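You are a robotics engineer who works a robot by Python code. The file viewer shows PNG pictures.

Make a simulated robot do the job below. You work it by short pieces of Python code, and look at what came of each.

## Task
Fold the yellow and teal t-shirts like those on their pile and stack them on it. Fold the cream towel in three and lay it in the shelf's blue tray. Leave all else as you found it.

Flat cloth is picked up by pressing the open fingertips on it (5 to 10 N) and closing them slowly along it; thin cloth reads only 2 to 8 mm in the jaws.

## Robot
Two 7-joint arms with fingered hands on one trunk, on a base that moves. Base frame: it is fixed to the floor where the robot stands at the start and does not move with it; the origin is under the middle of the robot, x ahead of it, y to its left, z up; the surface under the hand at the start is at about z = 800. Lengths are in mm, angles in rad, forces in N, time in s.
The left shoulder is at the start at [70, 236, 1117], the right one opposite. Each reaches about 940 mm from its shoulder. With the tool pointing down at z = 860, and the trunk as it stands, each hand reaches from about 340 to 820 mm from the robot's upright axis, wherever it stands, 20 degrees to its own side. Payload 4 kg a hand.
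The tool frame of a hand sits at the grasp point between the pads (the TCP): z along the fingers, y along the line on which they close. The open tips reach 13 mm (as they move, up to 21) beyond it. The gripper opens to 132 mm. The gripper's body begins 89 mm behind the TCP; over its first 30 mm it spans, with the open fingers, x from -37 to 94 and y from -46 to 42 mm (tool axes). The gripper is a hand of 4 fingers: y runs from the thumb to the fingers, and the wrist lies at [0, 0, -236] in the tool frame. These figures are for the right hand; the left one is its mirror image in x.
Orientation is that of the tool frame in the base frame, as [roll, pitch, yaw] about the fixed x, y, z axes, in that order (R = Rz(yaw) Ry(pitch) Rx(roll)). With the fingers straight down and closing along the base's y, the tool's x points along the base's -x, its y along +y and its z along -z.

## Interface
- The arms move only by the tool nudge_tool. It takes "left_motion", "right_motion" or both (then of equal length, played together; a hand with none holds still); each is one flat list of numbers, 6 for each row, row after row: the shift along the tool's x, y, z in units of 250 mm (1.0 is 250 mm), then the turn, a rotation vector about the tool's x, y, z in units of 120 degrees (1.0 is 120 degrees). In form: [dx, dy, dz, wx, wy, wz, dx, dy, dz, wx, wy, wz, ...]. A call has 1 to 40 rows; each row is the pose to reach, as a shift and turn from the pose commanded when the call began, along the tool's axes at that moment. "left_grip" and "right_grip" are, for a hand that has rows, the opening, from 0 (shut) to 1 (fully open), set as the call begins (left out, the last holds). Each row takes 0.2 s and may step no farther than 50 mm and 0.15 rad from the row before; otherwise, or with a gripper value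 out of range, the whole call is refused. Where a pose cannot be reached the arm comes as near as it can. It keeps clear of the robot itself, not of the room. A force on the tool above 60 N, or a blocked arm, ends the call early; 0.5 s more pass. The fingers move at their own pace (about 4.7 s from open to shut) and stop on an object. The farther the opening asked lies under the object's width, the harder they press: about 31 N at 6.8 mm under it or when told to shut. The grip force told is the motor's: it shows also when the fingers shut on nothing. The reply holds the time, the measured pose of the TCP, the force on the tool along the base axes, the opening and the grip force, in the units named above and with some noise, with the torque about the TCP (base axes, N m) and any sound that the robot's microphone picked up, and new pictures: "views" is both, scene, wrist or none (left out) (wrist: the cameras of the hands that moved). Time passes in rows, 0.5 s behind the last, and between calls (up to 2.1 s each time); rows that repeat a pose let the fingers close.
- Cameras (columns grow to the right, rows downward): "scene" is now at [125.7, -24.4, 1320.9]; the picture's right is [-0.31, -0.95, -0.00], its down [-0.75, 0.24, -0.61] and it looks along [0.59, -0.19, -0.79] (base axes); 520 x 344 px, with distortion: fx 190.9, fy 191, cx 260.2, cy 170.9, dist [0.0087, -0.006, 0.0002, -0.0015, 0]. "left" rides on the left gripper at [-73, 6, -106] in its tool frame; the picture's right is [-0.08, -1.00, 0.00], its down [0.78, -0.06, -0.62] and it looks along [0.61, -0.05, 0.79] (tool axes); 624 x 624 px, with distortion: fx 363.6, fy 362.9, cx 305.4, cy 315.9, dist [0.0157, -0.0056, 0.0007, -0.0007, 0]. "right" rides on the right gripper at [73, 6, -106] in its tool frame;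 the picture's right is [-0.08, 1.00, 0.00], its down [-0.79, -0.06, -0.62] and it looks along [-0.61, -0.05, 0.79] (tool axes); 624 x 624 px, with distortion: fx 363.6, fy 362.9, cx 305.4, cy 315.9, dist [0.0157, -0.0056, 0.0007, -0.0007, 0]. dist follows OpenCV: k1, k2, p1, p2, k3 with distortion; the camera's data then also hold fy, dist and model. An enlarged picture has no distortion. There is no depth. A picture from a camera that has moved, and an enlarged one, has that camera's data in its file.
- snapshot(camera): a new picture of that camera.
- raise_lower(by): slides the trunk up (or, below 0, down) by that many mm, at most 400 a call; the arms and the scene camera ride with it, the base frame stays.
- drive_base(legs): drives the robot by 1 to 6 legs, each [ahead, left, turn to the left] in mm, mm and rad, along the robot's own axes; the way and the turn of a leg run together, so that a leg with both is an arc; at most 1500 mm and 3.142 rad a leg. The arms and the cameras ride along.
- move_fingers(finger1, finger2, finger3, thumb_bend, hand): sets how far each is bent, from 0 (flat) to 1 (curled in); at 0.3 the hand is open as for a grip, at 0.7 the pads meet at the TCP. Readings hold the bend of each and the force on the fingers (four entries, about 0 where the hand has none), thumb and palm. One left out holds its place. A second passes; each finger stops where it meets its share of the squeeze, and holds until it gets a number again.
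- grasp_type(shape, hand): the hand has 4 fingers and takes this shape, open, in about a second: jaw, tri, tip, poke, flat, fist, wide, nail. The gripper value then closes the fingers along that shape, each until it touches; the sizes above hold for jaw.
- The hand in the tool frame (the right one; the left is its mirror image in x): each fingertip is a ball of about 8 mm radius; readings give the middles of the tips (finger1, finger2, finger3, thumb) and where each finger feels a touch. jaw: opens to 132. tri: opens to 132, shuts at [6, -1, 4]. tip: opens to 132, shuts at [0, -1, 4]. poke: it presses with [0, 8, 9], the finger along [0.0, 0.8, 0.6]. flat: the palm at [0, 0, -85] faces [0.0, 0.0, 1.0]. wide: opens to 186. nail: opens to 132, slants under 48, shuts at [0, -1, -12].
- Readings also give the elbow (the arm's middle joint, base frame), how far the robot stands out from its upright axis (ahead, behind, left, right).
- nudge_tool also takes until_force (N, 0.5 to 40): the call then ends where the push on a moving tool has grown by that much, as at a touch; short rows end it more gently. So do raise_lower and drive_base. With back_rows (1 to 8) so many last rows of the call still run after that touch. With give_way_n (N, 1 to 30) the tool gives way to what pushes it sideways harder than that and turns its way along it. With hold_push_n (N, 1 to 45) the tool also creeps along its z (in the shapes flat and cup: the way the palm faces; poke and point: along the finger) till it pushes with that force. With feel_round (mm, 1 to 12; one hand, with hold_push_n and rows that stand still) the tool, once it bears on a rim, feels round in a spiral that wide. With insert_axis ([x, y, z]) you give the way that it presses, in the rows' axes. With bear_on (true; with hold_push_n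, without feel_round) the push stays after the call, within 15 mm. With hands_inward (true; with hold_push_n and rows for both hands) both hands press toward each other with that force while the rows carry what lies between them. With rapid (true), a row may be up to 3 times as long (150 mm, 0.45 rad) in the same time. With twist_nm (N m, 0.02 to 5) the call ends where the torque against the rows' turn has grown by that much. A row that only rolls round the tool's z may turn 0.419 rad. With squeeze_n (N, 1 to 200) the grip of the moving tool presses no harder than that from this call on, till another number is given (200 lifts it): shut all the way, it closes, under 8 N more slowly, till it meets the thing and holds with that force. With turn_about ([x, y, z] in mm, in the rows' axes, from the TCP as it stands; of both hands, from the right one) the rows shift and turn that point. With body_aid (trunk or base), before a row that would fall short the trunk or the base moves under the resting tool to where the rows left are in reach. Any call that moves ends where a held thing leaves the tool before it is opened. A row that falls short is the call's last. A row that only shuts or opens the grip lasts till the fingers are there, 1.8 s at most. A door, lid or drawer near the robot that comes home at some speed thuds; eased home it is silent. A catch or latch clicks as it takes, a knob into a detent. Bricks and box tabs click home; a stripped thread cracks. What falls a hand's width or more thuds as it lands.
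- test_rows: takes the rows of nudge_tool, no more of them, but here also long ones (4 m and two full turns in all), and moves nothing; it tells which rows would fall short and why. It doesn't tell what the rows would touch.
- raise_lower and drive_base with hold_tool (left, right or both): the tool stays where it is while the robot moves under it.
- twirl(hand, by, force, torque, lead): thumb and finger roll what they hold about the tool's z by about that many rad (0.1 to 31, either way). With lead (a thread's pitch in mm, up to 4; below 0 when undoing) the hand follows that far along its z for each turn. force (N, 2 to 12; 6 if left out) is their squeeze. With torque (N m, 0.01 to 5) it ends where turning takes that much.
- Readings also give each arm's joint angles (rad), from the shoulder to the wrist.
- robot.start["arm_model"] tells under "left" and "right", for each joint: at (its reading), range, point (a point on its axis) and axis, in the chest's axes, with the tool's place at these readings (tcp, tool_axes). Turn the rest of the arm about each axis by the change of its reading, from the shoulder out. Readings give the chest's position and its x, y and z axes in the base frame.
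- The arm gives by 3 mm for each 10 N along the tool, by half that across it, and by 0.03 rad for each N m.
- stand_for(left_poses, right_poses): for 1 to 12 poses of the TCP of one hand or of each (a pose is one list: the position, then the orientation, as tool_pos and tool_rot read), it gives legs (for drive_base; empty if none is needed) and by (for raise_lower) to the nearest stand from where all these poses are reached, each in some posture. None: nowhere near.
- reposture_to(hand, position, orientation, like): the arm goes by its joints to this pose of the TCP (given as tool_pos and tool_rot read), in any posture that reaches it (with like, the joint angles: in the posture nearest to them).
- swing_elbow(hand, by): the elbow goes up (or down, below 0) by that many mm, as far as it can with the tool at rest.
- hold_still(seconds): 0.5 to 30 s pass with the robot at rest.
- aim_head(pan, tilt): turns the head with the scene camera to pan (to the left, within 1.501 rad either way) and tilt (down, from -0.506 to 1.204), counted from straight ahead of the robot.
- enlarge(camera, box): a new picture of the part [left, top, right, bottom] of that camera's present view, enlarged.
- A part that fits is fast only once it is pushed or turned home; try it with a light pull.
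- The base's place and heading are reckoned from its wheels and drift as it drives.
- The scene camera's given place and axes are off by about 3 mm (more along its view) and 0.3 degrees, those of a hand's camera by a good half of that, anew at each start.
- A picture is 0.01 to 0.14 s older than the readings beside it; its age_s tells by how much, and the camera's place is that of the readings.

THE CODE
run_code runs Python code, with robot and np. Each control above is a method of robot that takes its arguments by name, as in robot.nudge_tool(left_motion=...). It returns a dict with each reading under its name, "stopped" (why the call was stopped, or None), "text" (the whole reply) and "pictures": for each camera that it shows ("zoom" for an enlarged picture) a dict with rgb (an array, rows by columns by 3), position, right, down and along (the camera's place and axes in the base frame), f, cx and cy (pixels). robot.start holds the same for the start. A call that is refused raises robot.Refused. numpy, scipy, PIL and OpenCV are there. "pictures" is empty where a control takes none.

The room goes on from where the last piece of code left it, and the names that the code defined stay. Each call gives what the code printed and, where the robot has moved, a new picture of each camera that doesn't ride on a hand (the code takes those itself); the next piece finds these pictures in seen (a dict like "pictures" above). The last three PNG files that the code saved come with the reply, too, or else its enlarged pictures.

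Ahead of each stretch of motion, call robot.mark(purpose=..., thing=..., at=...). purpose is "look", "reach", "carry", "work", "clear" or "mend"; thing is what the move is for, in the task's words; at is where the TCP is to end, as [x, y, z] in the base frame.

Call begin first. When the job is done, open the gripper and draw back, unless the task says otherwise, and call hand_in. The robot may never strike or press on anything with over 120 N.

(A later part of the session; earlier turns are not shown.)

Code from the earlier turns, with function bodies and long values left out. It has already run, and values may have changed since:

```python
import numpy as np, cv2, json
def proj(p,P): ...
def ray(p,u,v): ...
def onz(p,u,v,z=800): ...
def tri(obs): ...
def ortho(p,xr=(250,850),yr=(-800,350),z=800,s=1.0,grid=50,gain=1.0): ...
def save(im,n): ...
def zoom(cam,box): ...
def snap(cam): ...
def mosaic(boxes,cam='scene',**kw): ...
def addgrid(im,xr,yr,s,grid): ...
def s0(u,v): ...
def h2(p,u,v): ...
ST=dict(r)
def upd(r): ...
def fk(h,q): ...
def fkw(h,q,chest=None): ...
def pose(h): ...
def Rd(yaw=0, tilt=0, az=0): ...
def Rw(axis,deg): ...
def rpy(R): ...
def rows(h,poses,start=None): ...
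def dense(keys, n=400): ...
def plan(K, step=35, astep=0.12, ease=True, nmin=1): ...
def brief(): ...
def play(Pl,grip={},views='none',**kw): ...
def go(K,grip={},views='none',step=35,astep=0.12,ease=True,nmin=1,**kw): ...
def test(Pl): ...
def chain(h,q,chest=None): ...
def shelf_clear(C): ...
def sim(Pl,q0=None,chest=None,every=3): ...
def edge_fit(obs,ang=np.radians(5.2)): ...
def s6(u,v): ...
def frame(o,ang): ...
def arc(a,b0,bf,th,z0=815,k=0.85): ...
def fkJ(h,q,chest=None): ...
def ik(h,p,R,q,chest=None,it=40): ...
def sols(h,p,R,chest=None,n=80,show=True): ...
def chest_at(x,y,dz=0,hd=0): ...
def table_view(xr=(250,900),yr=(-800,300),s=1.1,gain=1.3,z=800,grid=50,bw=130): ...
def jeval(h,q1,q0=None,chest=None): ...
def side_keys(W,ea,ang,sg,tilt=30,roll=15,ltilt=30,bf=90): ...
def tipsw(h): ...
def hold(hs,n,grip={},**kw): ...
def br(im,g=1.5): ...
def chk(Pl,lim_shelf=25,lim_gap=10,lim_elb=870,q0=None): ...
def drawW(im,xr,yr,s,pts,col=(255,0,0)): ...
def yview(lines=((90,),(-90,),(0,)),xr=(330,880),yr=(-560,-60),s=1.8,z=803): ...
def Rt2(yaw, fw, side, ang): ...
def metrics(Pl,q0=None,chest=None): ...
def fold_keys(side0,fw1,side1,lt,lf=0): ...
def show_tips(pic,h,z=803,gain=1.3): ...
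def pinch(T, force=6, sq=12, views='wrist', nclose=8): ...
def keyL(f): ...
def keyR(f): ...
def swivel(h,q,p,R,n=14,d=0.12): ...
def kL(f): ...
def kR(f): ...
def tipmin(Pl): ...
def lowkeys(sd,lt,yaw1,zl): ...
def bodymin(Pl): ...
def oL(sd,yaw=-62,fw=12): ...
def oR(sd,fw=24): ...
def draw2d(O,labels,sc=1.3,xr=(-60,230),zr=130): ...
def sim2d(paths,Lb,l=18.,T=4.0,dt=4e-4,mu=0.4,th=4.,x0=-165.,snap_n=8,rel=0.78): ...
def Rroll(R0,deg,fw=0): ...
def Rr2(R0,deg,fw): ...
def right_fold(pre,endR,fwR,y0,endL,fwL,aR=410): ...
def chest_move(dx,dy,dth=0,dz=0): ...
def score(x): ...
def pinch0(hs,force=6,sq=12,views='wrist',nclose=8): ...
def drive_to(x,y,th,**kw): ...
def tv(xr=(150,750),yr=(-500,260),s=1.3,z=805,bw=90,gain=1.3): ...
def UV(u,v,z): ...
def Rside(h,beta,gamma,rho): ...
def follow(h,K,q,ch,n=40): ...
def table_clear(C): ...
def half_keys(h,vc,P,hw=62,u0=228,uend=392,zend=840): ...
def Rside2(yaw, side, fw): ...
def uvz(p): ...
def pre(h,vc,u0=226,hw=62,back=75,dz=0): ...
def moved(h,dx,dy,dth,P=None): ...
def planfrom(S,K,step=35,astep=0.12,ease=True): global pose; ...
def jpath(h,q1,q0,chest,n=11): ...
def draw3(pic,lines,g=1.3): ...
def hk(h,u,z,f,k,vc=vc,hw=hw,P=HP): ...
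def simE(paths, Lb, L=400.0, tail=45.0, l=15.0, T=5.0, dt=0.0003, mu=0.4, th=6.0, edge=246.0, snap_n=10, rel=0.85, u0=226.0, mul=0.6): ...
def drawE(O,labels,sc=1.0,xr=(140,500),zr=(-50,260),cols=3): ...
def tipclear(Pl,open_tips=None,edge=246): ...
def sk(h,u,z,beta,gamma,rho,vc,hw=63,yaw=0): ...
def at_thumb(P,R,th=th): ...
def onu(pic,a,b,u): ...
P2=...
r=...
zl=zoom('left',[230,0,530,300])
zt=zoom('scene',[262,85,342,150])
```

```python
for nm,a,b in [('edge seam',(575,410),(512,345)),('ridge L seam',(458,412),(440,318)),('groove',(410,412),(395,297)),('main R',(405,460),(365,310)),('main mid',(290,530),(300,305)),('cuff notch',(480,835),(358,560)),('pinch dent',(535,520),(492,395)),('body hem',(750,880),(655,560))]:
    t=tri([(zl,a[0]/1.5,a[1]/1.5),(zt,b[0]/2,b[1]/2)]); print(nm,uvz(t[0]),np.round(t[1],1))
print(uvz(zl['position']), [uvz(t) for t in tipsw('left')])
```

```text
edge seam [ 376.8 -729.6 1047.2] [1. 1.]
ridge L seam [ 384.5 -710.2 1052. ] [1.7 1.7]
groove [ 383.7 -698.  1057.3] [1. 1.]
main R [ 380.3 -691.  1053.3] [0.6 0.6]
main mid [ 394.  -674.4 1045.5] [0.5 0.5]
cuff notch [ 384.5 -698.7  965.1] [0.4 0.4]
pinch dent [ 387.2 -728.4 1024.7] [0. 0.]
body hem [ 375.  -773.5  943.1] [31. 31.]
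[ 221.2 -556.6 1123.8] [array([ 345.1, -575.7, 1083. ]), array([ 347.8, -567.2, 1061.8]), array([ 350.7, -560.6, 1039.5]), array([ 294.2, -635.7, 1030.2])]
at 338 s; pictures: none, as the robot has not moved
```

```python
for be,ga,rho in [(88,-10,75),(80,-15,75),(80,-5,80),(75,-15,70)]:
    Rg=Rside('left',be,ga,rho); Pg=UV(393,-727,1055)
    Pl=plan({'left':[(Pg-Rg[:,2]*55,Rside('left',be-8,ga*0.7,rho)),(Pg,Rg)]},step=18,astep=0.1); print(be,ga); sim(Pl,every=4); chk(Pl)
```

```text
88 -10
0 gap 294 | l err 7 shelf 339 elb [ 121. -166. 1206.] q [ 1.9  0.9 -2.5  2.5  1.  -0.7  2.2]
4 gap 251 | l err 0 shelf 342 elb [ 170. -272. 1007.] q [ 1.1  0.5 -1.7  2.4  1.4 -1.1  1.3]
8 gap 181 | l err 0 shelf 322 elb [  29. -549.  858.] q [ 0.3 -0.3 -1.   2.2  1.4 -0.7  0.4]
12 gap 196 | l err 0 shelf 278 elb [  65. -561.  880.] q [ 0.4 -0.3 -1.   2.   1.4 -0.7  0.5]
n 13 {'gap': 181, 'shelf': 278, 'elb': 852, 'err': 7} NOT OK left hand would fall short: row 9, 10, 11, 12, 13 (row 9: the arm would meet the robot's body; short by 14.0 mm and 0.087 rad; another posture of the arm reaches the last pose; with body_aid the robot looks for a place from which the rows are in reach)
80 -15
0 gap 294 | l err 7 shelf 338 elb [ 118. -163. 1208.] q [ 1.9  0.9 -2.5  2.5  1.  -0.7  2.3]
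4 gap 248 | l err 0 shelf 336 elb [ 203. -256. 1194.] q [ 1.7  0.5 -2.3  2.5  1.3 -1.2  2. ]
8 gap 206 | l err 0 shelf 312 elb [  55. -533.  864.] q [ 0.4 -0.2 -1.   2.2  1.4 -0.9  0.3]
12 gap 206 | l err 0 shelf 273 elb [  72. -557.  882.] q [ 0.4 -0.3 -0.9  2.   1.4 -0.9  0.4]
n 13 {'gap': 204, 'shelf': 273, 'elb': 862, 'err': 7} NOT OK left hand would fall short: row 9, 10, 11, 12, 13 (row 9: the arm would meet the robot's body; short by 8.0 mm and 0.035 rad; another posture of the arm reaches the last pose; with body_aid the robot looks for a place from which the rows are in reach)
80 -5
0 gap 294 | l err 5 shelf 339 elb [ 121. -165. 1206.] q [ 1.8  0.9 -2.5  2.5  1.  -0.7  2.3]
4 gap 255 | l err 0 shelf 340 elb [ 185. -251. 1068.] q [ 1.3  0.6 -2.   2.4  1.4 -1.   1.6]
8 gap 227 | l err 0 shelf 308 elb [ 117. -428.  887.] q [ 0.6  0.1 -1.2  2.2  1.4 -0.9  0.9]
11 gap 223 | l err 0 shelf 280 elb [ 127. -445.  895.] q [ 0.6  0.  -1.2  2.   1.4 -0.9  0.9]
n 12 {'gap': 223, 'shelf': 280, 'elb': 887, 'err': 5} OK 
75 -15
0 gap 293 | l err 6 shelf 338 elb [ 117. -163. 1209.] q [ 1.9  0.9 -2.5  2.5  0.9 -0.7  2.3]
4 gap 244 | l err 0 shelf 333 elb [ 192. -247. 1229.] q [ 1.9  0.6 -2.4  2.5  1.  -1.1  2.3]
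8 gap 207 | l err 0 shelf 297 elb [ 201. -277. 1068.] q [ 1.3  0.5 -1.5  2.3  0.3 -1.4  2.3]
11 gap 207 | l err 0 shelf 272 elb [ 205. -301. 1046.] q [ 1.2  0.4 -1.4  2.1  0.3 -1.5  2.3]
n 12 {'gap': 206, 'shelf': 272, 'elb': 1046, 'err': 6} OK
at 338 s; pictures: scene
```

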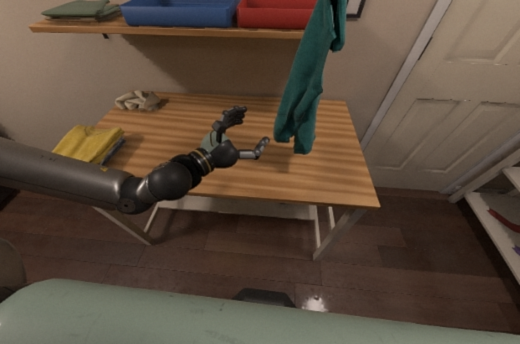

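```python
RR=Rside('right',122,-42,0)
Rg=Rside('left',57,-10,76)
Pl=plan({'right':[(UV(450,-695,1305),RR)],'left':[(UV(365,-622,1055),Rg)]},step=10,astep=0.06); sim(Pl,every=3); ok=chk(Pl)
if ok:
    upd(robot.move_fingers(finger1=0.6,finger2=0.6,finger3=0.6,thumb_bend=0.57,hand='left'))
    r=play(Pl); r=hold(['left'],4,views='wrist'); brief()
    zl=zoom('left',[150,60,470,380]); zt=zoom('scene',[235,75,325,140])
    save(cv2.resize(br(zl['rgb'],1.8),None,fx=1.5,fy=1.5,interpolation=cv2.INTER_CUBIC),'a.png'); save(cv2.resize(br(zt['rgb'],2.3),None,fx=2,fy=2,interpolation=cv2.INTER_CUBIC),'b.png')
```

```text
0 gap 296 | r err 0 shelf 245 elb [ 153. -961. 1443.] q [ 2.5  0.3 -1.8  1.5 -1.4  0.2  2.8] | l err 4 shelf 338 elb [  96. -146. 1194.] q [ 1.8  1.  -2.5  2.5  0.8 -0.7  2.3]
3 gap 274 | r err 0 shelf 237 elb [ 141. -907. 1457.] q [ 2.6  0.1 -1.9  1.4 -1.4  0.2  2.9] | l err 0 shelf 326 elb [ 104. -154. 1211.] q [ 1.9  0.9 -2.5  2.5  0.7 -0.7  2.5]
6 gap 254 | r err 4 shelf 227 elb [ 130. -846. 1457.] q [ 2.6 -0.1 -2.   1.2 -1.4  0.3  3. ] | l err 0 shelf 311 elb [ 111. -163. 1231.] q [ 2.   0.9 -2.4  2.4  0.6 -0.8  2.6]
9 gap 238 | r err 15 shelf 213 elb [ 121. -775. 1439.] q [ 2.6 -0.3 -2.2  1.  -1.4  0.5  3. ] | l err 0 shelf 296 elb [ 117. -173. 1251.] q [ 2.   0.8 -2.4  2.4  0.5 -0.8  2.9]
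11 gap 234 | r err 16 shelf 210 elb [ 118. -752. 1428.] q [ 2.6 -0.3 -2.3  0.9 -1.4  0.6  3. ] | l err 0 shelf 291 elb [ 119. -176. 1257.] q [ 2.   0.8 -2.4  2.4  0.4 -0.8  2.9]
n 12 {'gap': 234, 'shelf': 210, 'elb': 1194, 'err': 16} NOT OK right hand would fall short: row 9, 10, 11, 12 (row 9: joint 5, 7 at its end (1 is at the shoulder); short by 5.0 mm and 0.052 rad; the last pose is in reach with the trunk moved by 100.0 mm; with body_aid the robot looks for a place from which the rows are in reach)
at 338 s; pictures: scene
```

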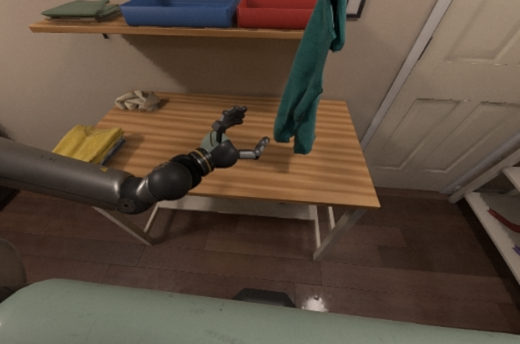

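```python
for be,ga,v in [(120,-30,-720),(118,-35,-730),(115,-38,-720)]:
    RR=Rside('right',be,ga,0)
    Pl=plan({'right':[(UV(450,v,1300),RR)],'left':[(UV(365,v+75,1052),Rside('left',60,-10,72))]},step=10,astep=0.06); print(be,ga); sim(Pl,every=20); ok=chk(Pl)
```

```text
120 -30
0 gap 295 | r err 0 shelf 245 elb [ 153. -964. 1442.] q [ 2.5  0.3 -1.8  1.5 -1.4  0.2  2.8] | l err 4 shelf 338 elb [  98. -148. 1194.] q [ 1.8  1.  -2.5  2.5  0.8 -0.7  2.3]
11 gap 213 | r err 61 shelf 204 elb [ 136. -812. 1444.] q [ 2.6 -0.1 -2.1  1.2 -1.4  0.1  3. ] | l err 0 shelf 294 elb [ 149. -202. 1255.] q [ 2.   0.7 -2.3  2.4  0.4 -1.   2.9]
n 12 {'gap': 213, 'shelf': 204, 'elb': 1194, 'err': 61} NOT OK right hand would fall short: row 7, 8, 9, 10, 11, 12 (row 7: joint 5, 7 at its end (1 is at the shoulder); short by 4.0 mm and 0.087 rad; another posture of the arm reaches the last pose; with body_aid the robot looks for a place from which the rows are in reach)
118 -35
0 gap 295 | r err 0 shelf 245 elb [ 153. -964. 1443.] q [ 2.5  0.3 -1.8  1.5 -1.4  0.2  2.8] | l err 3 shelf 338 elb [ 100. -149. 1195.] q [ 1.8  1.  -2.5  2.5  0.9 -0.7  2.3]
10 gap 222 | r err 42 shelf 208 elb [ 137. -830. 1449.] q [ 2.6 -0.1 -2.1  1.2 -1.4  0.2  3. ] | l err 0 shelf 294 elb [ 156. -211. 1256.] q [ 2.   0.7 -2.3  2.4  0.4 -1.   2.9]
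n 11 {'gap': 222, 'shelf': 208, 'elb': 1195, 'err': 42} NOT OK right hand would fall short: row 7, 8, 9, 10, 11 (row 7: joint 5, 7 at its end (1 is at the shoulder); short by 3.0 mm and 0.052 rad; another posture of the arm reaches the last pose; with body_aid the robot looks for a place from which the rows are in reach)
115 -38
0 gap 295 | r err 0 shelf 245 elb [ 154. -963. 1443.] q [ 2.5  0.3 -1.8  1.5 -1.4  0.2  2.8] | l err 3 shelf 338 elb [  99. -148. 1195.] q [ 1.8  1.  -2.5  2.5  0.9 -0.7  2.3]
9 gap 227 | r err 27 shelf 211 elb [ 137. -833. 1450.] q [ 2.6 -0.1 -2.   1.2 -1.4  0.2  3. ] | l err 0 shelf 294 elb [ 149. -203. 1256.] q [ 2.   0.7 -2.4  2.4  0.4 -1.   2.9]
n 10 {'gap': 227, 'shelf': 211, 'elb': 1195, 'err': 27} NOT OK right hand would fall short: row 8, 9, 10 (row 8: joint 5, 7 at its end (1 is at the shoulder); short by 5.0 mm and 0.07 rad; another posture of the arm reaches the last pose; with body_aid the robot looks for a place from which the rows are in reach)
at 338 s; pictures: scene
```

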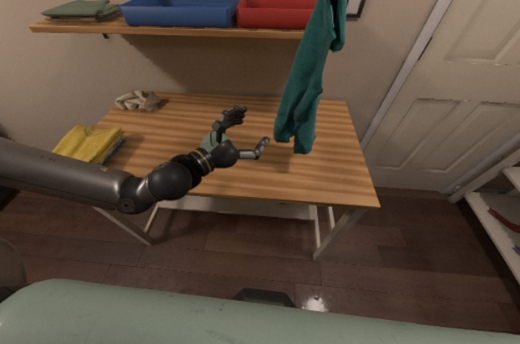

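```python
for be,ga,v in [(115,-52,-690),(120,-56,-690),(115,-50,-660)]:
    RR=Rside('right',be,ga,0)
    Pl=plan({'right':[(UV(450,v,1295),RR)],'left':[(UV(365,v+75,1045),Rside('left',60,-10,72))]},step=10,astep=0.06); print(be,ga); sim(Pl,every=20); ok=chk(Pl)
```

```text
115 -52
0 gap 296 | r err 0 shelf 244 elb [ 153. -960. 1443.] q [ 2.5  0.3 -1.8  1.5 -1.4  0.2  2.8] | l err 3 shelf 338 elb [  97. -147. 1194.] q [ 1.8  1.  -2.5  2.5  0.8 -0.7  2.3]
9 gap 249 | r err 0 shelf 207 elb [ 129. -766. 1429.] q [ 2.6 -0.3 -2.3  0.8 -1.4  0.7  2.9] | l err 0 shelf 296 elb [ 126. -178. 1244.] q [ 2.   0.8 -2.4  2.4  0.5 -0.9  2.8]
n 10 {'gap': 249, 'shelf': 207, 'elb': 1194, 'err': 3} OK 
120 -56
0 gap 297 | r err 0 shelf 245 elb [ 153. -960. 1443.] q [ 2.5  0.3 -1.8  1.5 -1.4  0.2  2.8] | l err 4 shelf 338 elb [  96. -146. 1194.] q [ 1.8  1.  -2.5  2.5  0.8 -0.7  2.3]
11 gap 251 | r err 19 shelf 206 elb [ 125. -746. 1420.] q [ 2.6 -0.4 -2.5  0.8 -1.4  1.   2.9] | l err 0 shelf 296 elb [ 126. -178. 1244.] q [ 2.   0.8 -2.4  2.4  0.5 -0.9  2.8]
n 12 {'gap': 251, 'shelf': 206, 'elb': 1194, 'err': 19} NOT OK right hand would fall short: row 10, 11, 12 (row 10: the arm would meet the robot's body; short by 6.0 mm and 0.052 rad; the last pose is in reach with the trunk moved by 100.0 mm; with body_aid the robot looks for a place from which the rows are in reach)
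115 -50
0 gap 296 | r err 0 shelf 245 elb [ 154. -959. 1443.] q [ 2.5  0.3 -1.8  1.5 -1.4  0.2  2.8] | l err 4 shelf 338 elb [  94. -145. 1194.] q [ 1.8  1.  -2.5  2.5  0.8 -0.7  2.3]
10 gap 251 | r err 7 shelf 208 elb [ 126. -742. 1416.] q [ 2.6 -0.4 -2.4  0.7 -1.4  0.7  2.9] | l err 0 shelf 296 elb [  96. -154. 1240.] q [ 2.   0.9 -2.5  2.4  0.5 -0.8  2.7]
n 11 {'gap': 247, 'shelf': 208, 'elb': 1194, 'err': 7} NOT OK right hand would fall short: row 9, 10, 11 (row 9: the arm would meet the robot's body; short by 5.0 mm and 0.017 rad; the last pose is in reach with the trunk moved by 100.0 mm; with body_aid the robot looks for a place from which the rows are in reach)
at 338 s; pictures: scene
```

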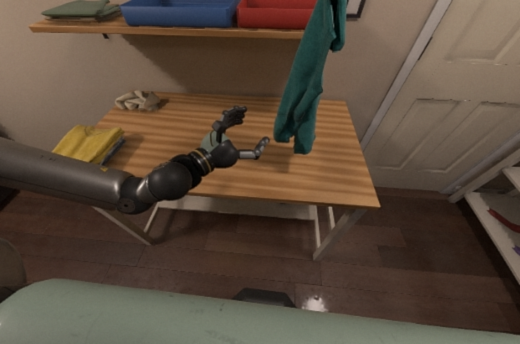

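```python
RR=Rside('right',113,-51,0)
Pl=plan({'right':[(UV(445,-705,1297),RR)],'left':[(UV(358,-640,1047),Rside('left',62,-10,70))]},step=9,astep=0.055); ok=chk(Pl)
if ok:
    upd(robot.move_fingers(finger1=0.6,finger2=0.6,finger3=0.6,thumb_bend=0.57,hand='left'))
    r=play(Pl); r=hold(['left'],4,views='wrist'); brief()
    zl=zoom('left',[150,40,470,360]); zt=zoom('scene',[240,75,330,140])
    save(cv2.resize(br(zl['rgb'],1.8),None,fx=1.5,fy=1.5,interpolation=cv2.INTER_CUBIC),'a.png'); save(cv2.resize(br(zt['rgb'],2.3),None,fx=2,fy=2,interpolation=cv2.INTER_CUBIC),'b.png')
```

```text
n 10 {'gap': 246, 'shelf': 214, 'elb': 1194, 'err': 4} OK 
left [ 414. -605. 1047.] F [0.2, -0.6, 0.6] w 47.2 gf 0.1 q [ 1.69  0.85 -2.06  2.42  0.4  -1.03  2.6 ] elb [136.3, -178.0, 1180.0]
right [ 506. -662. 1298.] F [-0.1, 0.7, -0.7] w 18.7 gf 0.0 q [ 2.62 -0.18 -2.22  1.   -1.43  0.6   2.93] elb [123.0, -805.8, 1448.0]
at 344 s; pictures: scene, a.png, b.png
```

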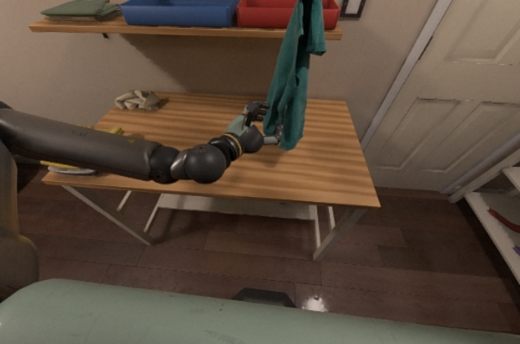

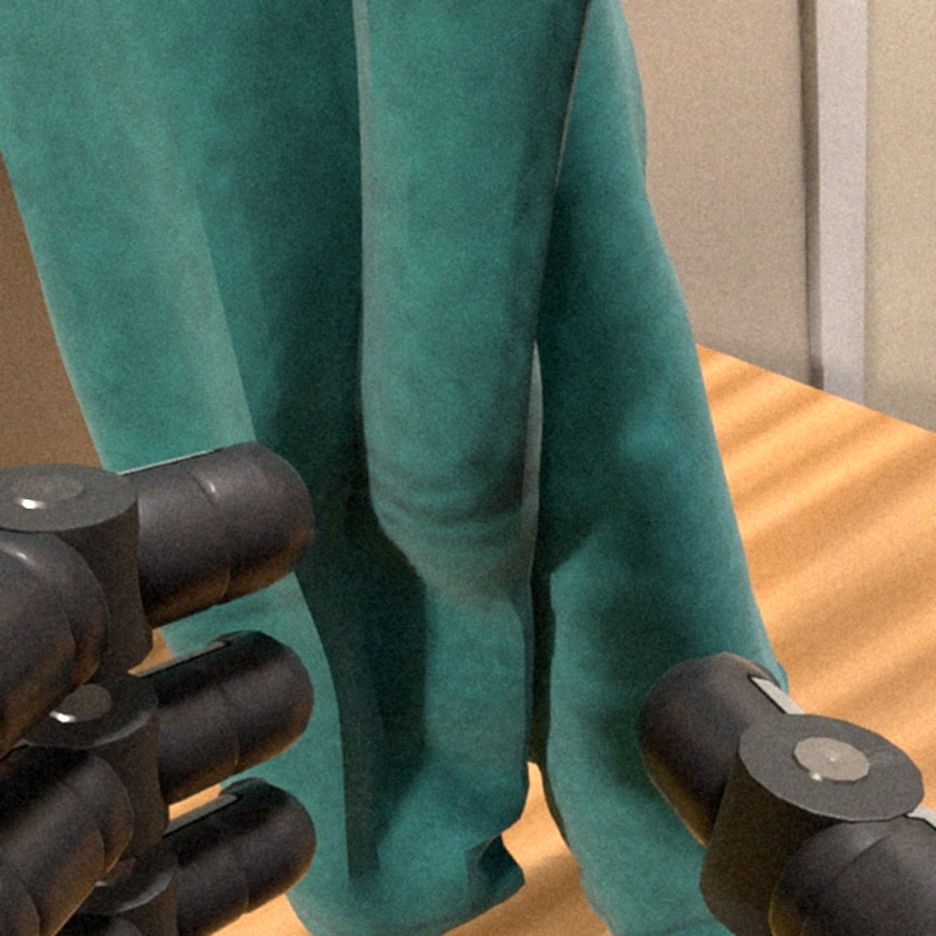

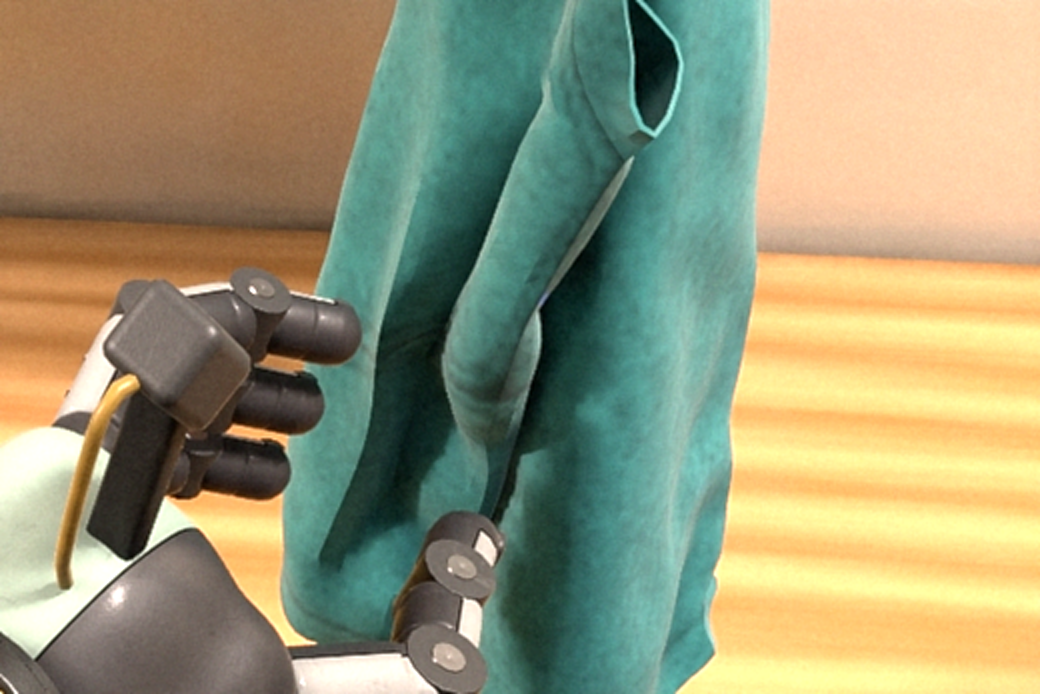

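```python
for nm,a,b in [('ridge mid seam',(470,520),(490,398)),('ridge L seam',(375,495),(445,360)),('edge R seam',(530,490),(530,375)),('groove',(300,510),(410,345)),('dent',(515,600),(495,445)),('cuff',(378,877),(335,565))]:
    t=tri([(zl,a[0]/1.5,a[1]/1.5),(zt,b[0]/2,b[1]/2)]); print(nm,uvz(t[0]),np.round(t[1],1), 'tool',np.round(pose('left')[1].T@(t[0]-pose('left')[0])))
print(ST['left_fingertips'])
```

```text
ridge mid seam [ 426.3 -677.1 1026.3] [0.3 0.3] tool [ 6. -3. 80.]
ridge L seam [ 429.8 -663.3 1037. ] [1.6 1.6] tool [ 2. 13. 75.]
edge R seam [ 421.5 -687.3 1033.1] [3.5 3.5] tool [ -4. -11.  80.]
groove [ 440.9 -652.7 1034.7] [2.4 2.4] tool [ 8. 27. 80.]
dent [ 422.2 -679.5 1010.9] [2. 2.] tool [ 20. -12.  80.]
cuff [ 423.7 -632.9  963.3] [3. 3.] tool [81. 10. 68.]
[[-23.0, 24.8, 6.1], [-0.1, 25.4, 5.4], [23.2, 24.1, 5.4], [-0.4, -33.3, 4.7]]
at 344 s; pictures: none, as the robot has not moved
```

```python
p,R=pose('left'); Pg=p+R@np.array([0,-1,89.])
robot.mark(purpose='reach',thing='teal t-shirt: left shoulder seam',at=Pg.tolist())
Pl=plan({'left':[(Pg,R)]},step=14)
if chk(Pl):
    r=play(Pl,views='wrist'); brief()
    zl=zoom('left',[150,100,470,420]); zt=zoom('scene',[240,75,330,140])
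    save(br(zl['rgb'],1.8),'a.png'); save(cv2.resize(br(zt['rgb'],2.3),None,fx=1.5,fy=1.5,interpolation=cv2.INTER_CUBIC),'b.png')
```

```text
n 9 {'gap': 237, 'shelf': 236, 'elb': 1180, 'err': 0} OK 
left [ 496. -639. 1031.] F [-0.2, -0.6, 0.6] w 47.2 gf 0.1 q [ 1.52  0.71 -1.83  2.13  0.19 -0.93  2.71] elb [172.0, -213.8, 1144.9]
right [ 506. -662. 1298.] F [0.1, 0.7, -0.7] w 18.7 gf 0.0 q [ 2.62 -0.18 -2.22  1.01 -1.42  0.6   2.93] elb [123.0, -807.0, 1449.0]
at 347 s; pictures: scene, a.png, b.png
```

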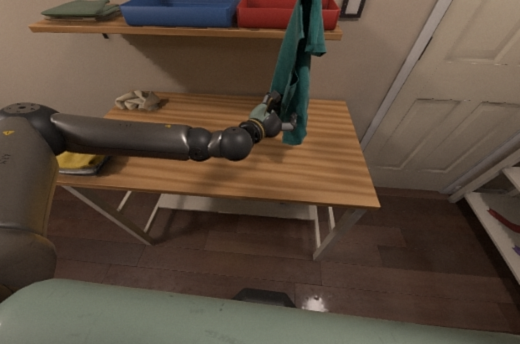

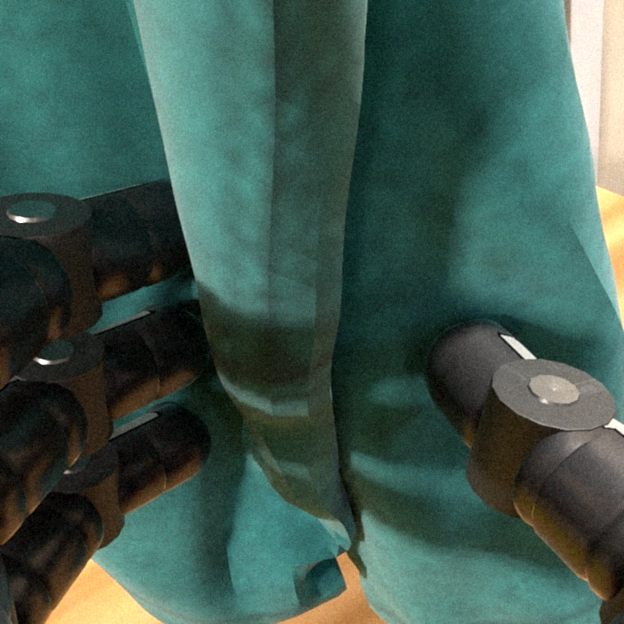

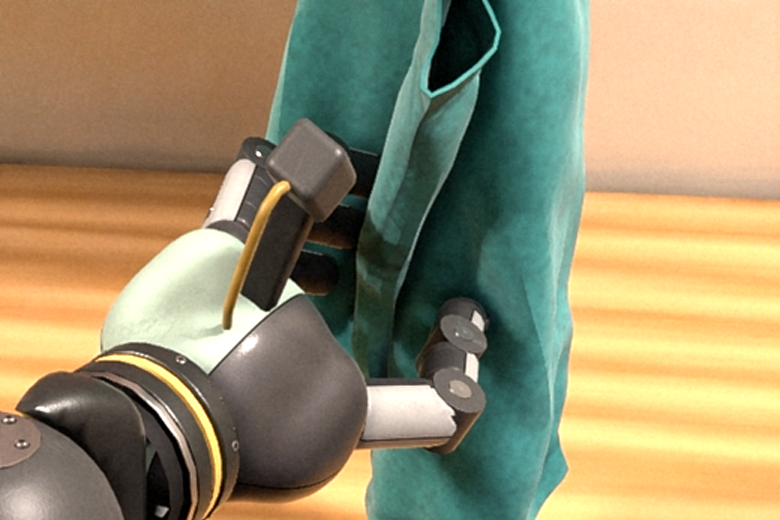

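```python
upd(robot.move_fingers(finger1=0.635,finger2=0.78,finger3=0.635,thumb_bend=0.76,hand='left'))
p,R=pose('left'); Pl={'left':[(p-R[:,2]*d,R) for d in (2,4,5,5,5)]}
r=play(Pl,views='wrist'); print(ST['left_fingertips'],ST['left_bend'])
zl=zoom('left',[150,100,470,420]); save(br(zl['rgb'],1.8),'a.png')
d0=np.linalg.norm(pose('left')[0]-pose('right')[0]); print(d0)
P2=plan({'left':[(UV(435,-595,1095),Rside('left',60,-12,48)),(UV(438,-540,1175),Rside('left',66,-20,20)),(UV(440,-524,1240),Rside('left',72,-28,0))],
         'right':[(UV(443,-735,1285),Rside('right',98,-45,0)),(UV(441,-775,1262),Rside('right',82,-36,0)),(UV(440,-796,1240),Rside('right',72,-28,0))]},step=25,astep=0.11)
print([round(float(np.linalg.norm(a[0]-b[0]))) for a,b in zip(P2['left'],P2['right'])]); sim(P2); chk(P2)
```

```text
[[-23.2, 20.6, 6.6], [-0.3, 10.7, 2.2], [23.0, 19.2, 5.0], [0.2, -7.3, 2.4]] [0.63, 0.69, 0.63, 0.7]
268.24468307871444
[263, 253, 246, 240, 236, 235, 238, 243, 248, 253, 260, 268, 271, 272]
0 gap 231 | l err 0 shelf 237 elb [ 164. -202. 1150.] q [ 1.5  0.7 -1.8  2.1  0.1 -0.9  2.7] | r err 0 shelf 215 elb [ 128. -817. 1451.] q [ 2.6 -0.1 -2.2  1.1 -1.4  0.6  2.9]
3 gap 207 | l err 0 shelf 220 elb [ 115. -158. 1189.] q [ 1.7  0.9 -1.8  2.2 -0.1 -0.7  2.7] | r err 0 shelf 217 elb [ 139. -898. 1458.] q [ 2.6  0.1 -2.   1.4 -1.3  0.3  2.9]
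6 gap 200 | l err 0 shelf 211 elb [  82. -143. 1233.] q [ 1.9  1.  -1.8  2.2 -0.5 -0.6  2.7] | r err 0 shelf 216 elb [ 137. -978. 1451.] q [ 2.6  0.3 -2.   1.6 -1.2  0.1  2.9]
9 gap 212 | l err 0 shelf 209 elb [  73. -152. 1279.] q [ 2.1  1.  -1.7  2.2 -0.8 -0.4  2.6] | r err 0 shelf 214 elb [  133. -1052.  1424.] q [ 2.6  0.6 -2.   1.9 -1.  -0.   2.7]
12 gap 230 | l err 0 shelf 210 elb [  75. -178. 1327.] q [ 2.3  0.9 -1.7  2.  -1.  -0.2  2.5] | r err 0 shelf 211 elb [  128. -1109.  1387.] q [ 2.6  0.8 -2.   2.  -0.9 -0.2  2.6]
13 gap 231 | l err 0 shelf 211 elb [  76. -182. 1332.] q [ 2.3  0.9 -1.7  2.  -1.1 -0.2  2.5] | r err 0 shelf 211 elb [  128. -1114.  1383.] q [ 2.5  0.8 -2.   2.  -0.8 -0.2  2.6]
n 14 {'gap': 200, 'shelf': 208, 'elb': 1150, 'err': 0} OK
at 350 s; pictures: scene, a.png
```

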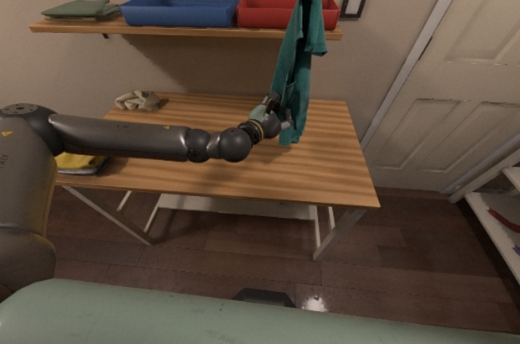

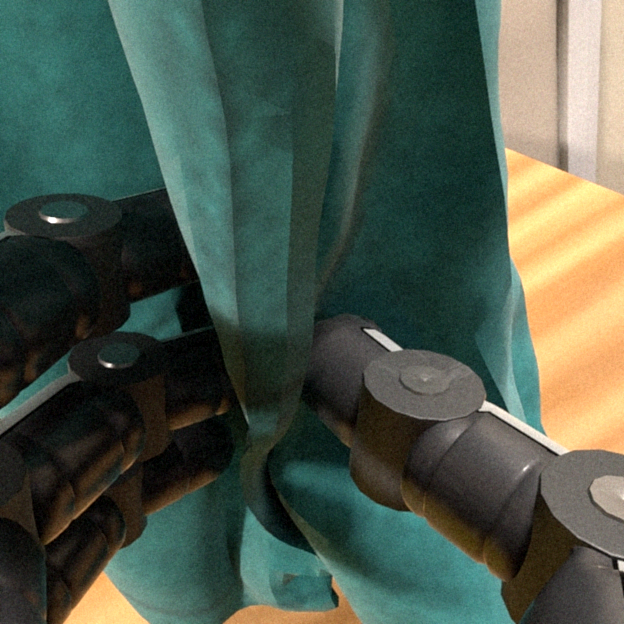

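```python
robot.mark(purpose='work',thing='teal t-shirt: hold it open by both shoulders',at=UV(440,-527,1240).tolist())
P2=plan({'left':[(UV(435,-590,1090),Rside('left',60,-12,48)),(UV(438,-540,1170),Rside('left',66,-20,20)),(UV(440,-526,1235),Rside('left',74,-28,0))],
         'right':[(UV(443,-738,1285),Rside('right',98,-45,0)),(UV(441,-777,1260),Rside('right',84,-36,0)),(UV(440,-793,1235),Rside('right',74,-28,0))]},step=23,astep=0.1)
print([round(float(np.linalg.norm(a[0]-b[0]))) for a,b in zip(P2['left'],P2['right'])])
if chk(P2):
    r=play(P2); r=hold(['left','right'],3,views='wrist'); brief(); print(ST['left_fingertips'],ST['right_fingertips'])
    pl,pr=r['pictures']['left'],r['pictures']['right']
    save(np.hstack([br(pl['rgb'],1.4),br(pr['rgb'],1.4)]),'a.png')
    zt=zoom('scene',[140,0,400,175]); save(cv2.resize(br(zt['rgb'],1.9),None,fx=2,fy=2,interpolation=cv2.INTER_CUBIC),'b.png')
```

```text
[265, 258, 253, 249, 246, 244, 244, 245, 248, 251, 253, 257, 261, 265, 267, 267]
n 16 {'gap': 207, 'shelf': 209, 'elb': 1148, 'err': 0} OK 
left [ 485. -484. 1236.] F [0.0, -0.9, 0.0] w 21.1 gf 0.1 q [ 2.32  0.83 -1.72  2.02 -1.09 -0.25  2.54] elb [78.0, -189.0, 1337.9]
right [ 510. -750. 1235.] F [0.1, 1.0, 0.1] w 18.7 gf 0.1 q [ 2.53  0.74 -2.01  2.03 -0.89 -0.19  2.62] elb [132.1, -1109.0, 1384.0]
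[[-23.2, 20.6, 6.6], [-0.3, 10.7, 2.2], [23.0, 19.2, 5.0], [0.2, -7.3, 2.4]] [[22.8, 20.2, 5.5], [-0.2, 12.9, 0.8], [-22.8, 20.0, 5.6], [-0.2, -4.6, 0.5]]
at 356 s; pictures: scene, a.png, b.png
```

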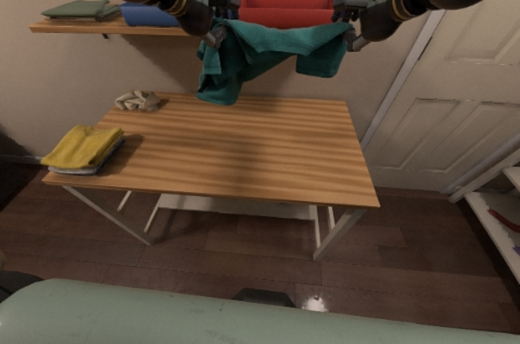

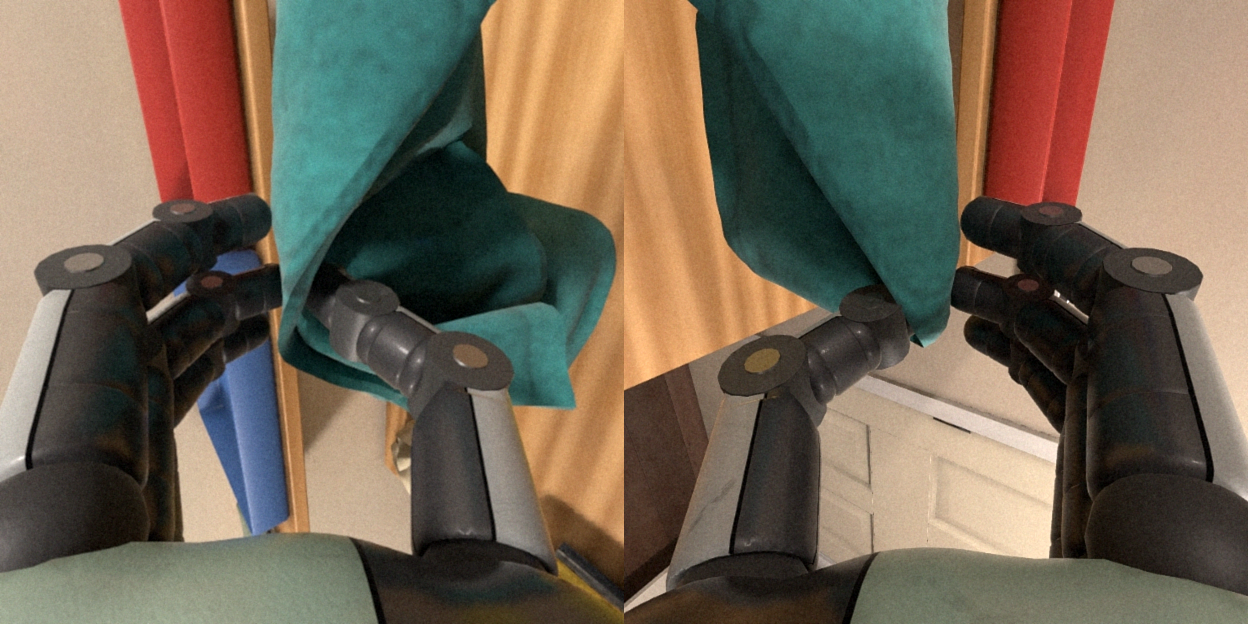

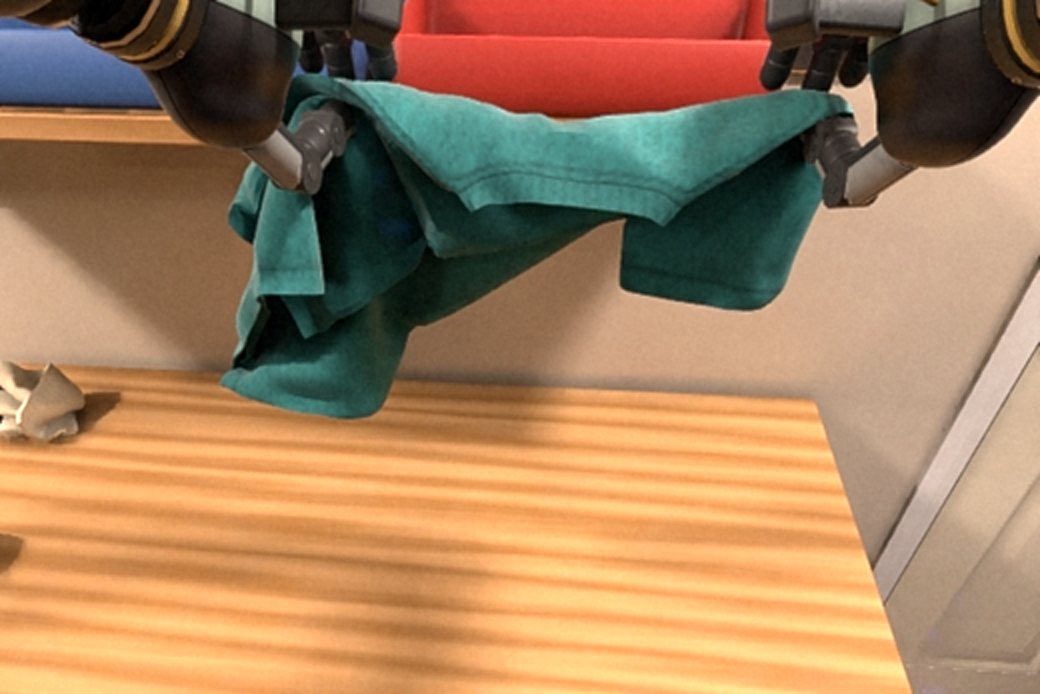

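```python
robot.mark(purpose='mend',thing='teal t-shirt: free the caught body from the left pinch',at=UV(442,-628,1000).tolist())
dz=-35
P2=plan({'left':[(UV(438,-545,1160),Rside('left',68,-20,20)),(UV(438,-585,1075),Rside('left',62,-13,48)),(UV(441,-634,1044+dz),Rside('left',60,-10,64))],
         'right':[(UV(441,-775,1245),Rside('right',86,-36,0)),(UV(443,-740,1255),Rside('right',100,-45,0)),(UV(445,-710,1297+dz),Rside('right',113,-51,0))]},step=25,astep=0.11)
print([round(float(np.linalg.norm(a[0]-b[0]))) for a,b in zip(P2['left'],P2['right'])])
if chk(P2):
    r=play(P2)
    if not r['stopped']:
        upd(robot.move_fingers(finger1=0.6,finger2=0.6,finger3=0.6,thumb_bend=0.69,hand='left'))
        r=upd(robot.hold_still(seconds=0.8)); print(ST['left_fingertips'])
        zl=zoom('left',[130,80,500,450]); zt=zoom('scene',[225,70,335,160])
        save(br(zl['rgb'],1.8),'a.png'); save(cv2.resize(br(zt['rgb'],2.3),None,fx=1.7,fy=1.7,interpolation=cv2.INTER_CUBIC),'b.png')
```

```text
[264, 257, 250, 245, 241, 237, 236, 237, 240, 247, 255, 261, 264]
n 13 {'gap': 194, 'shelf': 197, 'elb': 1136, 'err': 4} OK 
[[-22.8, 24.9, 6.1], [-0.2, 24.2, 5.4], [22.5, 24.2, 5.1], [0.7, -11.4, 3.4]]
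at 362 s; pictures: scene, a.png, b.png
```

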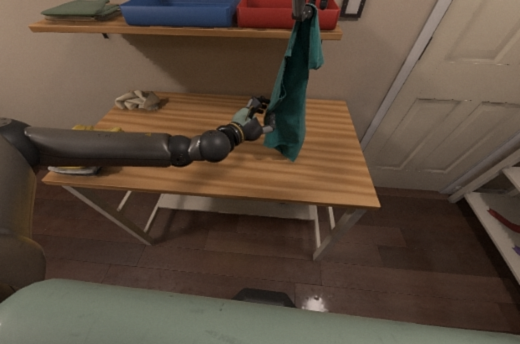

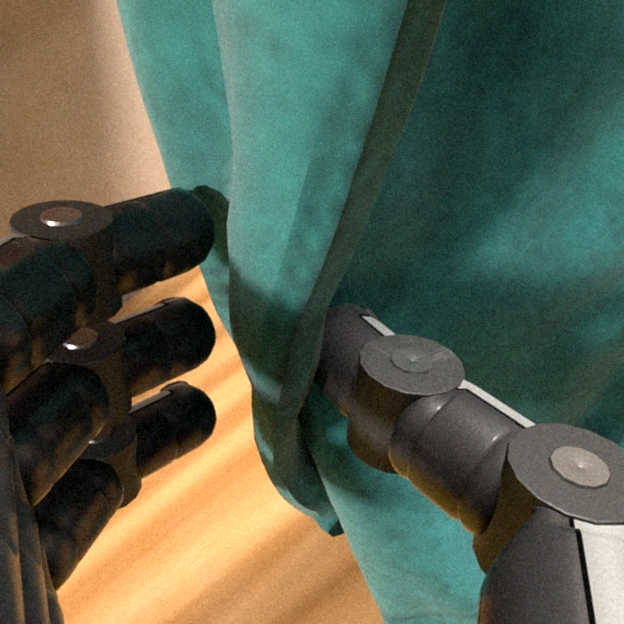

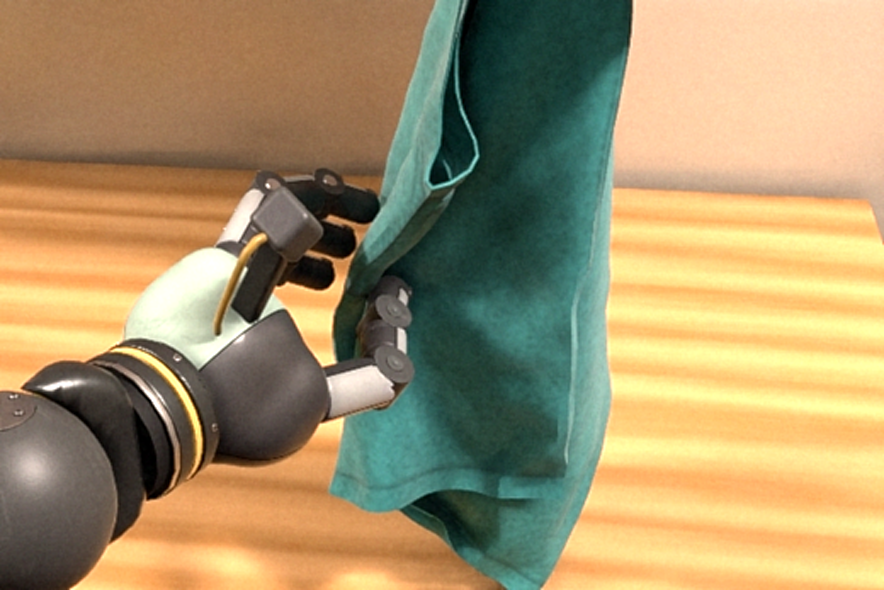

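```python
pl=snap('left'); save(cv2.resize(br(pl['rgb'],2.0),None,fx=1.5,fy=1.5,interpolation=cv2.INTER_CUBIC),'a.png')
zl2=zoom('left',[260,200,420,360]); save(br(zl2['rgb'],3.0),'b.png')
pr=snap('right'); save(br(pr['rgb'],1.6),'c.png')
print([uvz(t) for t in tipsw('left')])
```

```text
[array([ 457.8, -628.3, 1038.3]), array([ 458.8, -618. , 1018.2]), array([ 460.5, -607.5,  998.2]), array([ 438.8, -642.9, 1002.2])]
at 362 s; pictures: a.png, b.png, c.png
```

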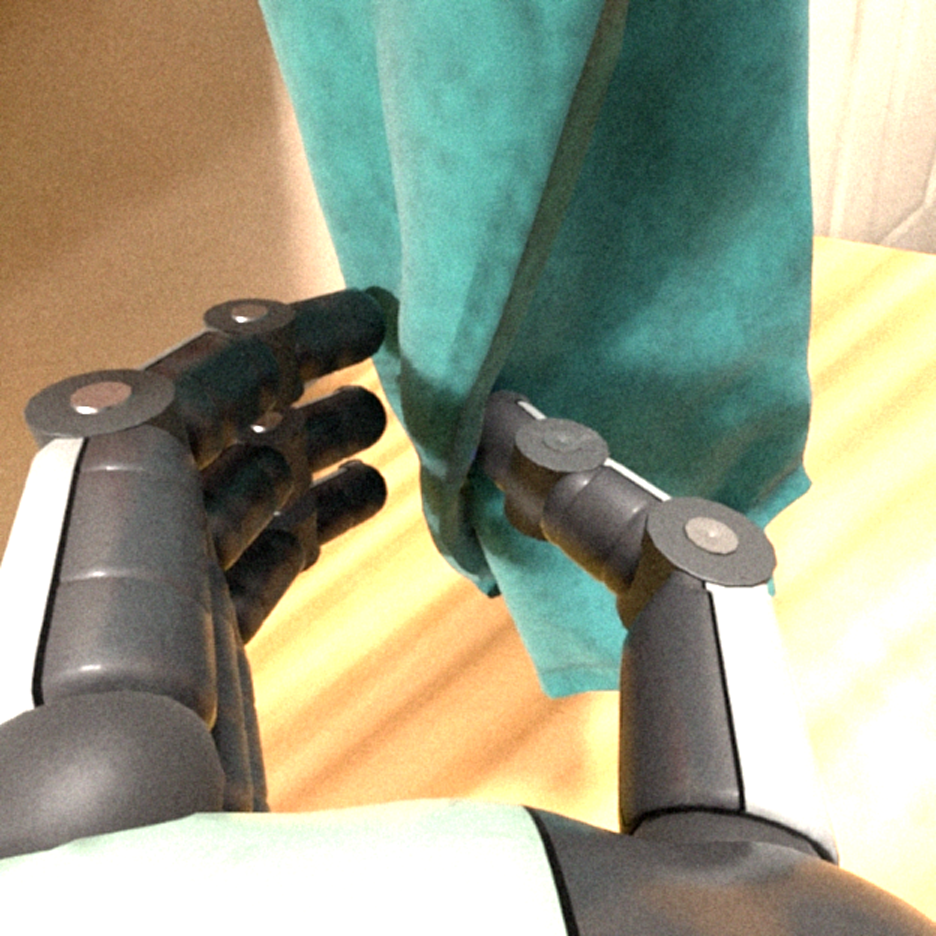

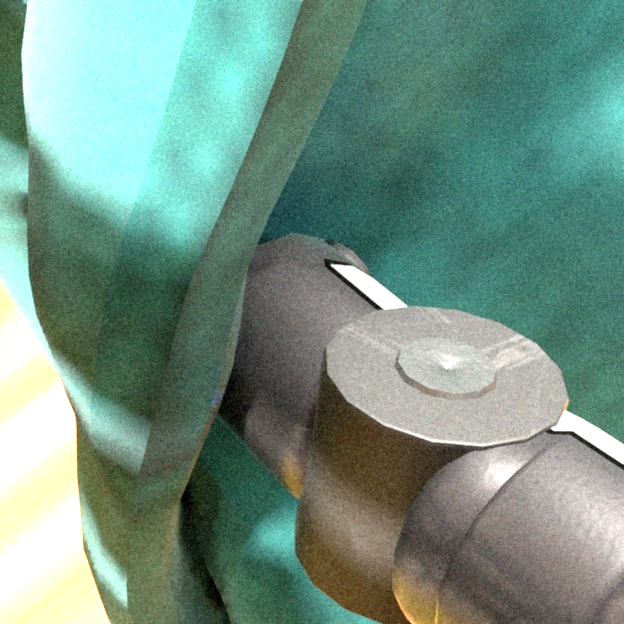

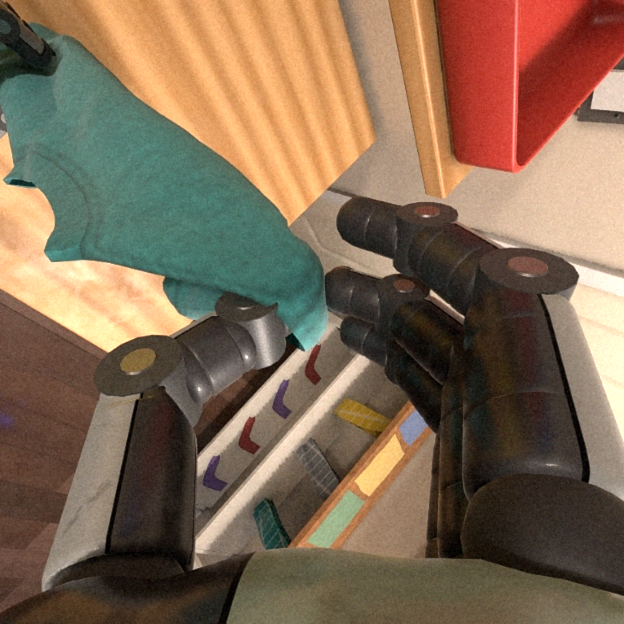

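```python
p,R=pose('left')
for nm,a,b in [('hem corner',(548,697),(333,490)),('hem 2',(618,690),(400,511)),('side near cuff',(490,565),(343,425)),('right lobe',(808,487),(565,498))]:
    t=tri([(pl,a[0]/1.5,a[1]/1.5),(zt,b[0]/1.7,b[1]/1.7)]); print(nm,uvz(t[0]),np.round(t[1],1),'tool',np.round(R.T@(t[0]-p)))
for nm,a,b in [('collar tip L',(4,180),(435,188)),('collar tip R',(48,260),(478,30))]:
    t=tri([(pr,*a),(zt,b[0]/1.7,b[1]/1.7)]); print(nm,uvz(t[0]),np.round(t[1],1))
```

```text
hem corner [ 438.  -617.1  874.4] [4.5 4.5] tool [125. -48.  12.]
hem 2 [ 425.1 -647.8  871. ] [12.6 12.6] tool [113. -79.  17.]
side near cuff [ 505.1 -627.1  868.3] [5.5 5.5] tool [132. -24.  75.]
right lobe [ 425.9 -746.7  889.3] [3. 3.] tool [  52. -144.   63.]
collar tip L [ 394.4 -663.7 1089.9] [0. 0.]
collar tip R [ 385.6 -678.4 1159.3] [4.7 4.7]
at 362 s; pictures: none, as the robot has not moved
```

```python
p,R=pose('left'); r=play({'left':[(p-R[:,2]*d,R) for d in (3,6,7)]})
upd(robot.move_fingers(finger1=0.635,finger2=0.8,finger3=0.635,thumb_bend=0.70,hand='left'))
upd(robot.hold_still(seconds=0.5)); print(ST['left_fingertips'],ST['left_bend'])
robot.mark(purpose='work',thing='teal t-shirt: hold it open by both shoulders',at=UV(440,-527,1235).tolist())
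Pl=plan({'left':[(UV(415,-575,1045),Rside('left',60,-11,55))],'right':[(UV(444,-725,1255),Rside('right',106,-48,0))]},step=16)
print([round(float(np.linalg.norm(a[0]-b[0]))) for a,b in zip(Pl['left'],Pl['right'])])
if chk(Pl):
    r=play(Pl,views='wrist')
    save(br(r['pictures']['left']['rgb'],1.8),'a.png'); zt=zoom('scene',[205,50,345,170]); save(cv2.resize(br(zt['rgb'],2.3),None,fx=1.7,fy=1.7,interpolation=cv2.INTER_CUBIC),'b.png')
```

```text
[[-23.6, 20.0, 5.8], [-0.1, 1.6, -3.0], [23.6, 20.3, 5.0], [0.3, -14.3, 4.7]] [0.63, 0.75, 0.63, 0.69]
[262, 260, 259, 258, 259, 259, 260]
n 7 {'gap': 227, 'shelf': 197, 'elb': 1137, 'err': 5} OK
at 367 s; pictures: scene, a.png, b.png
```

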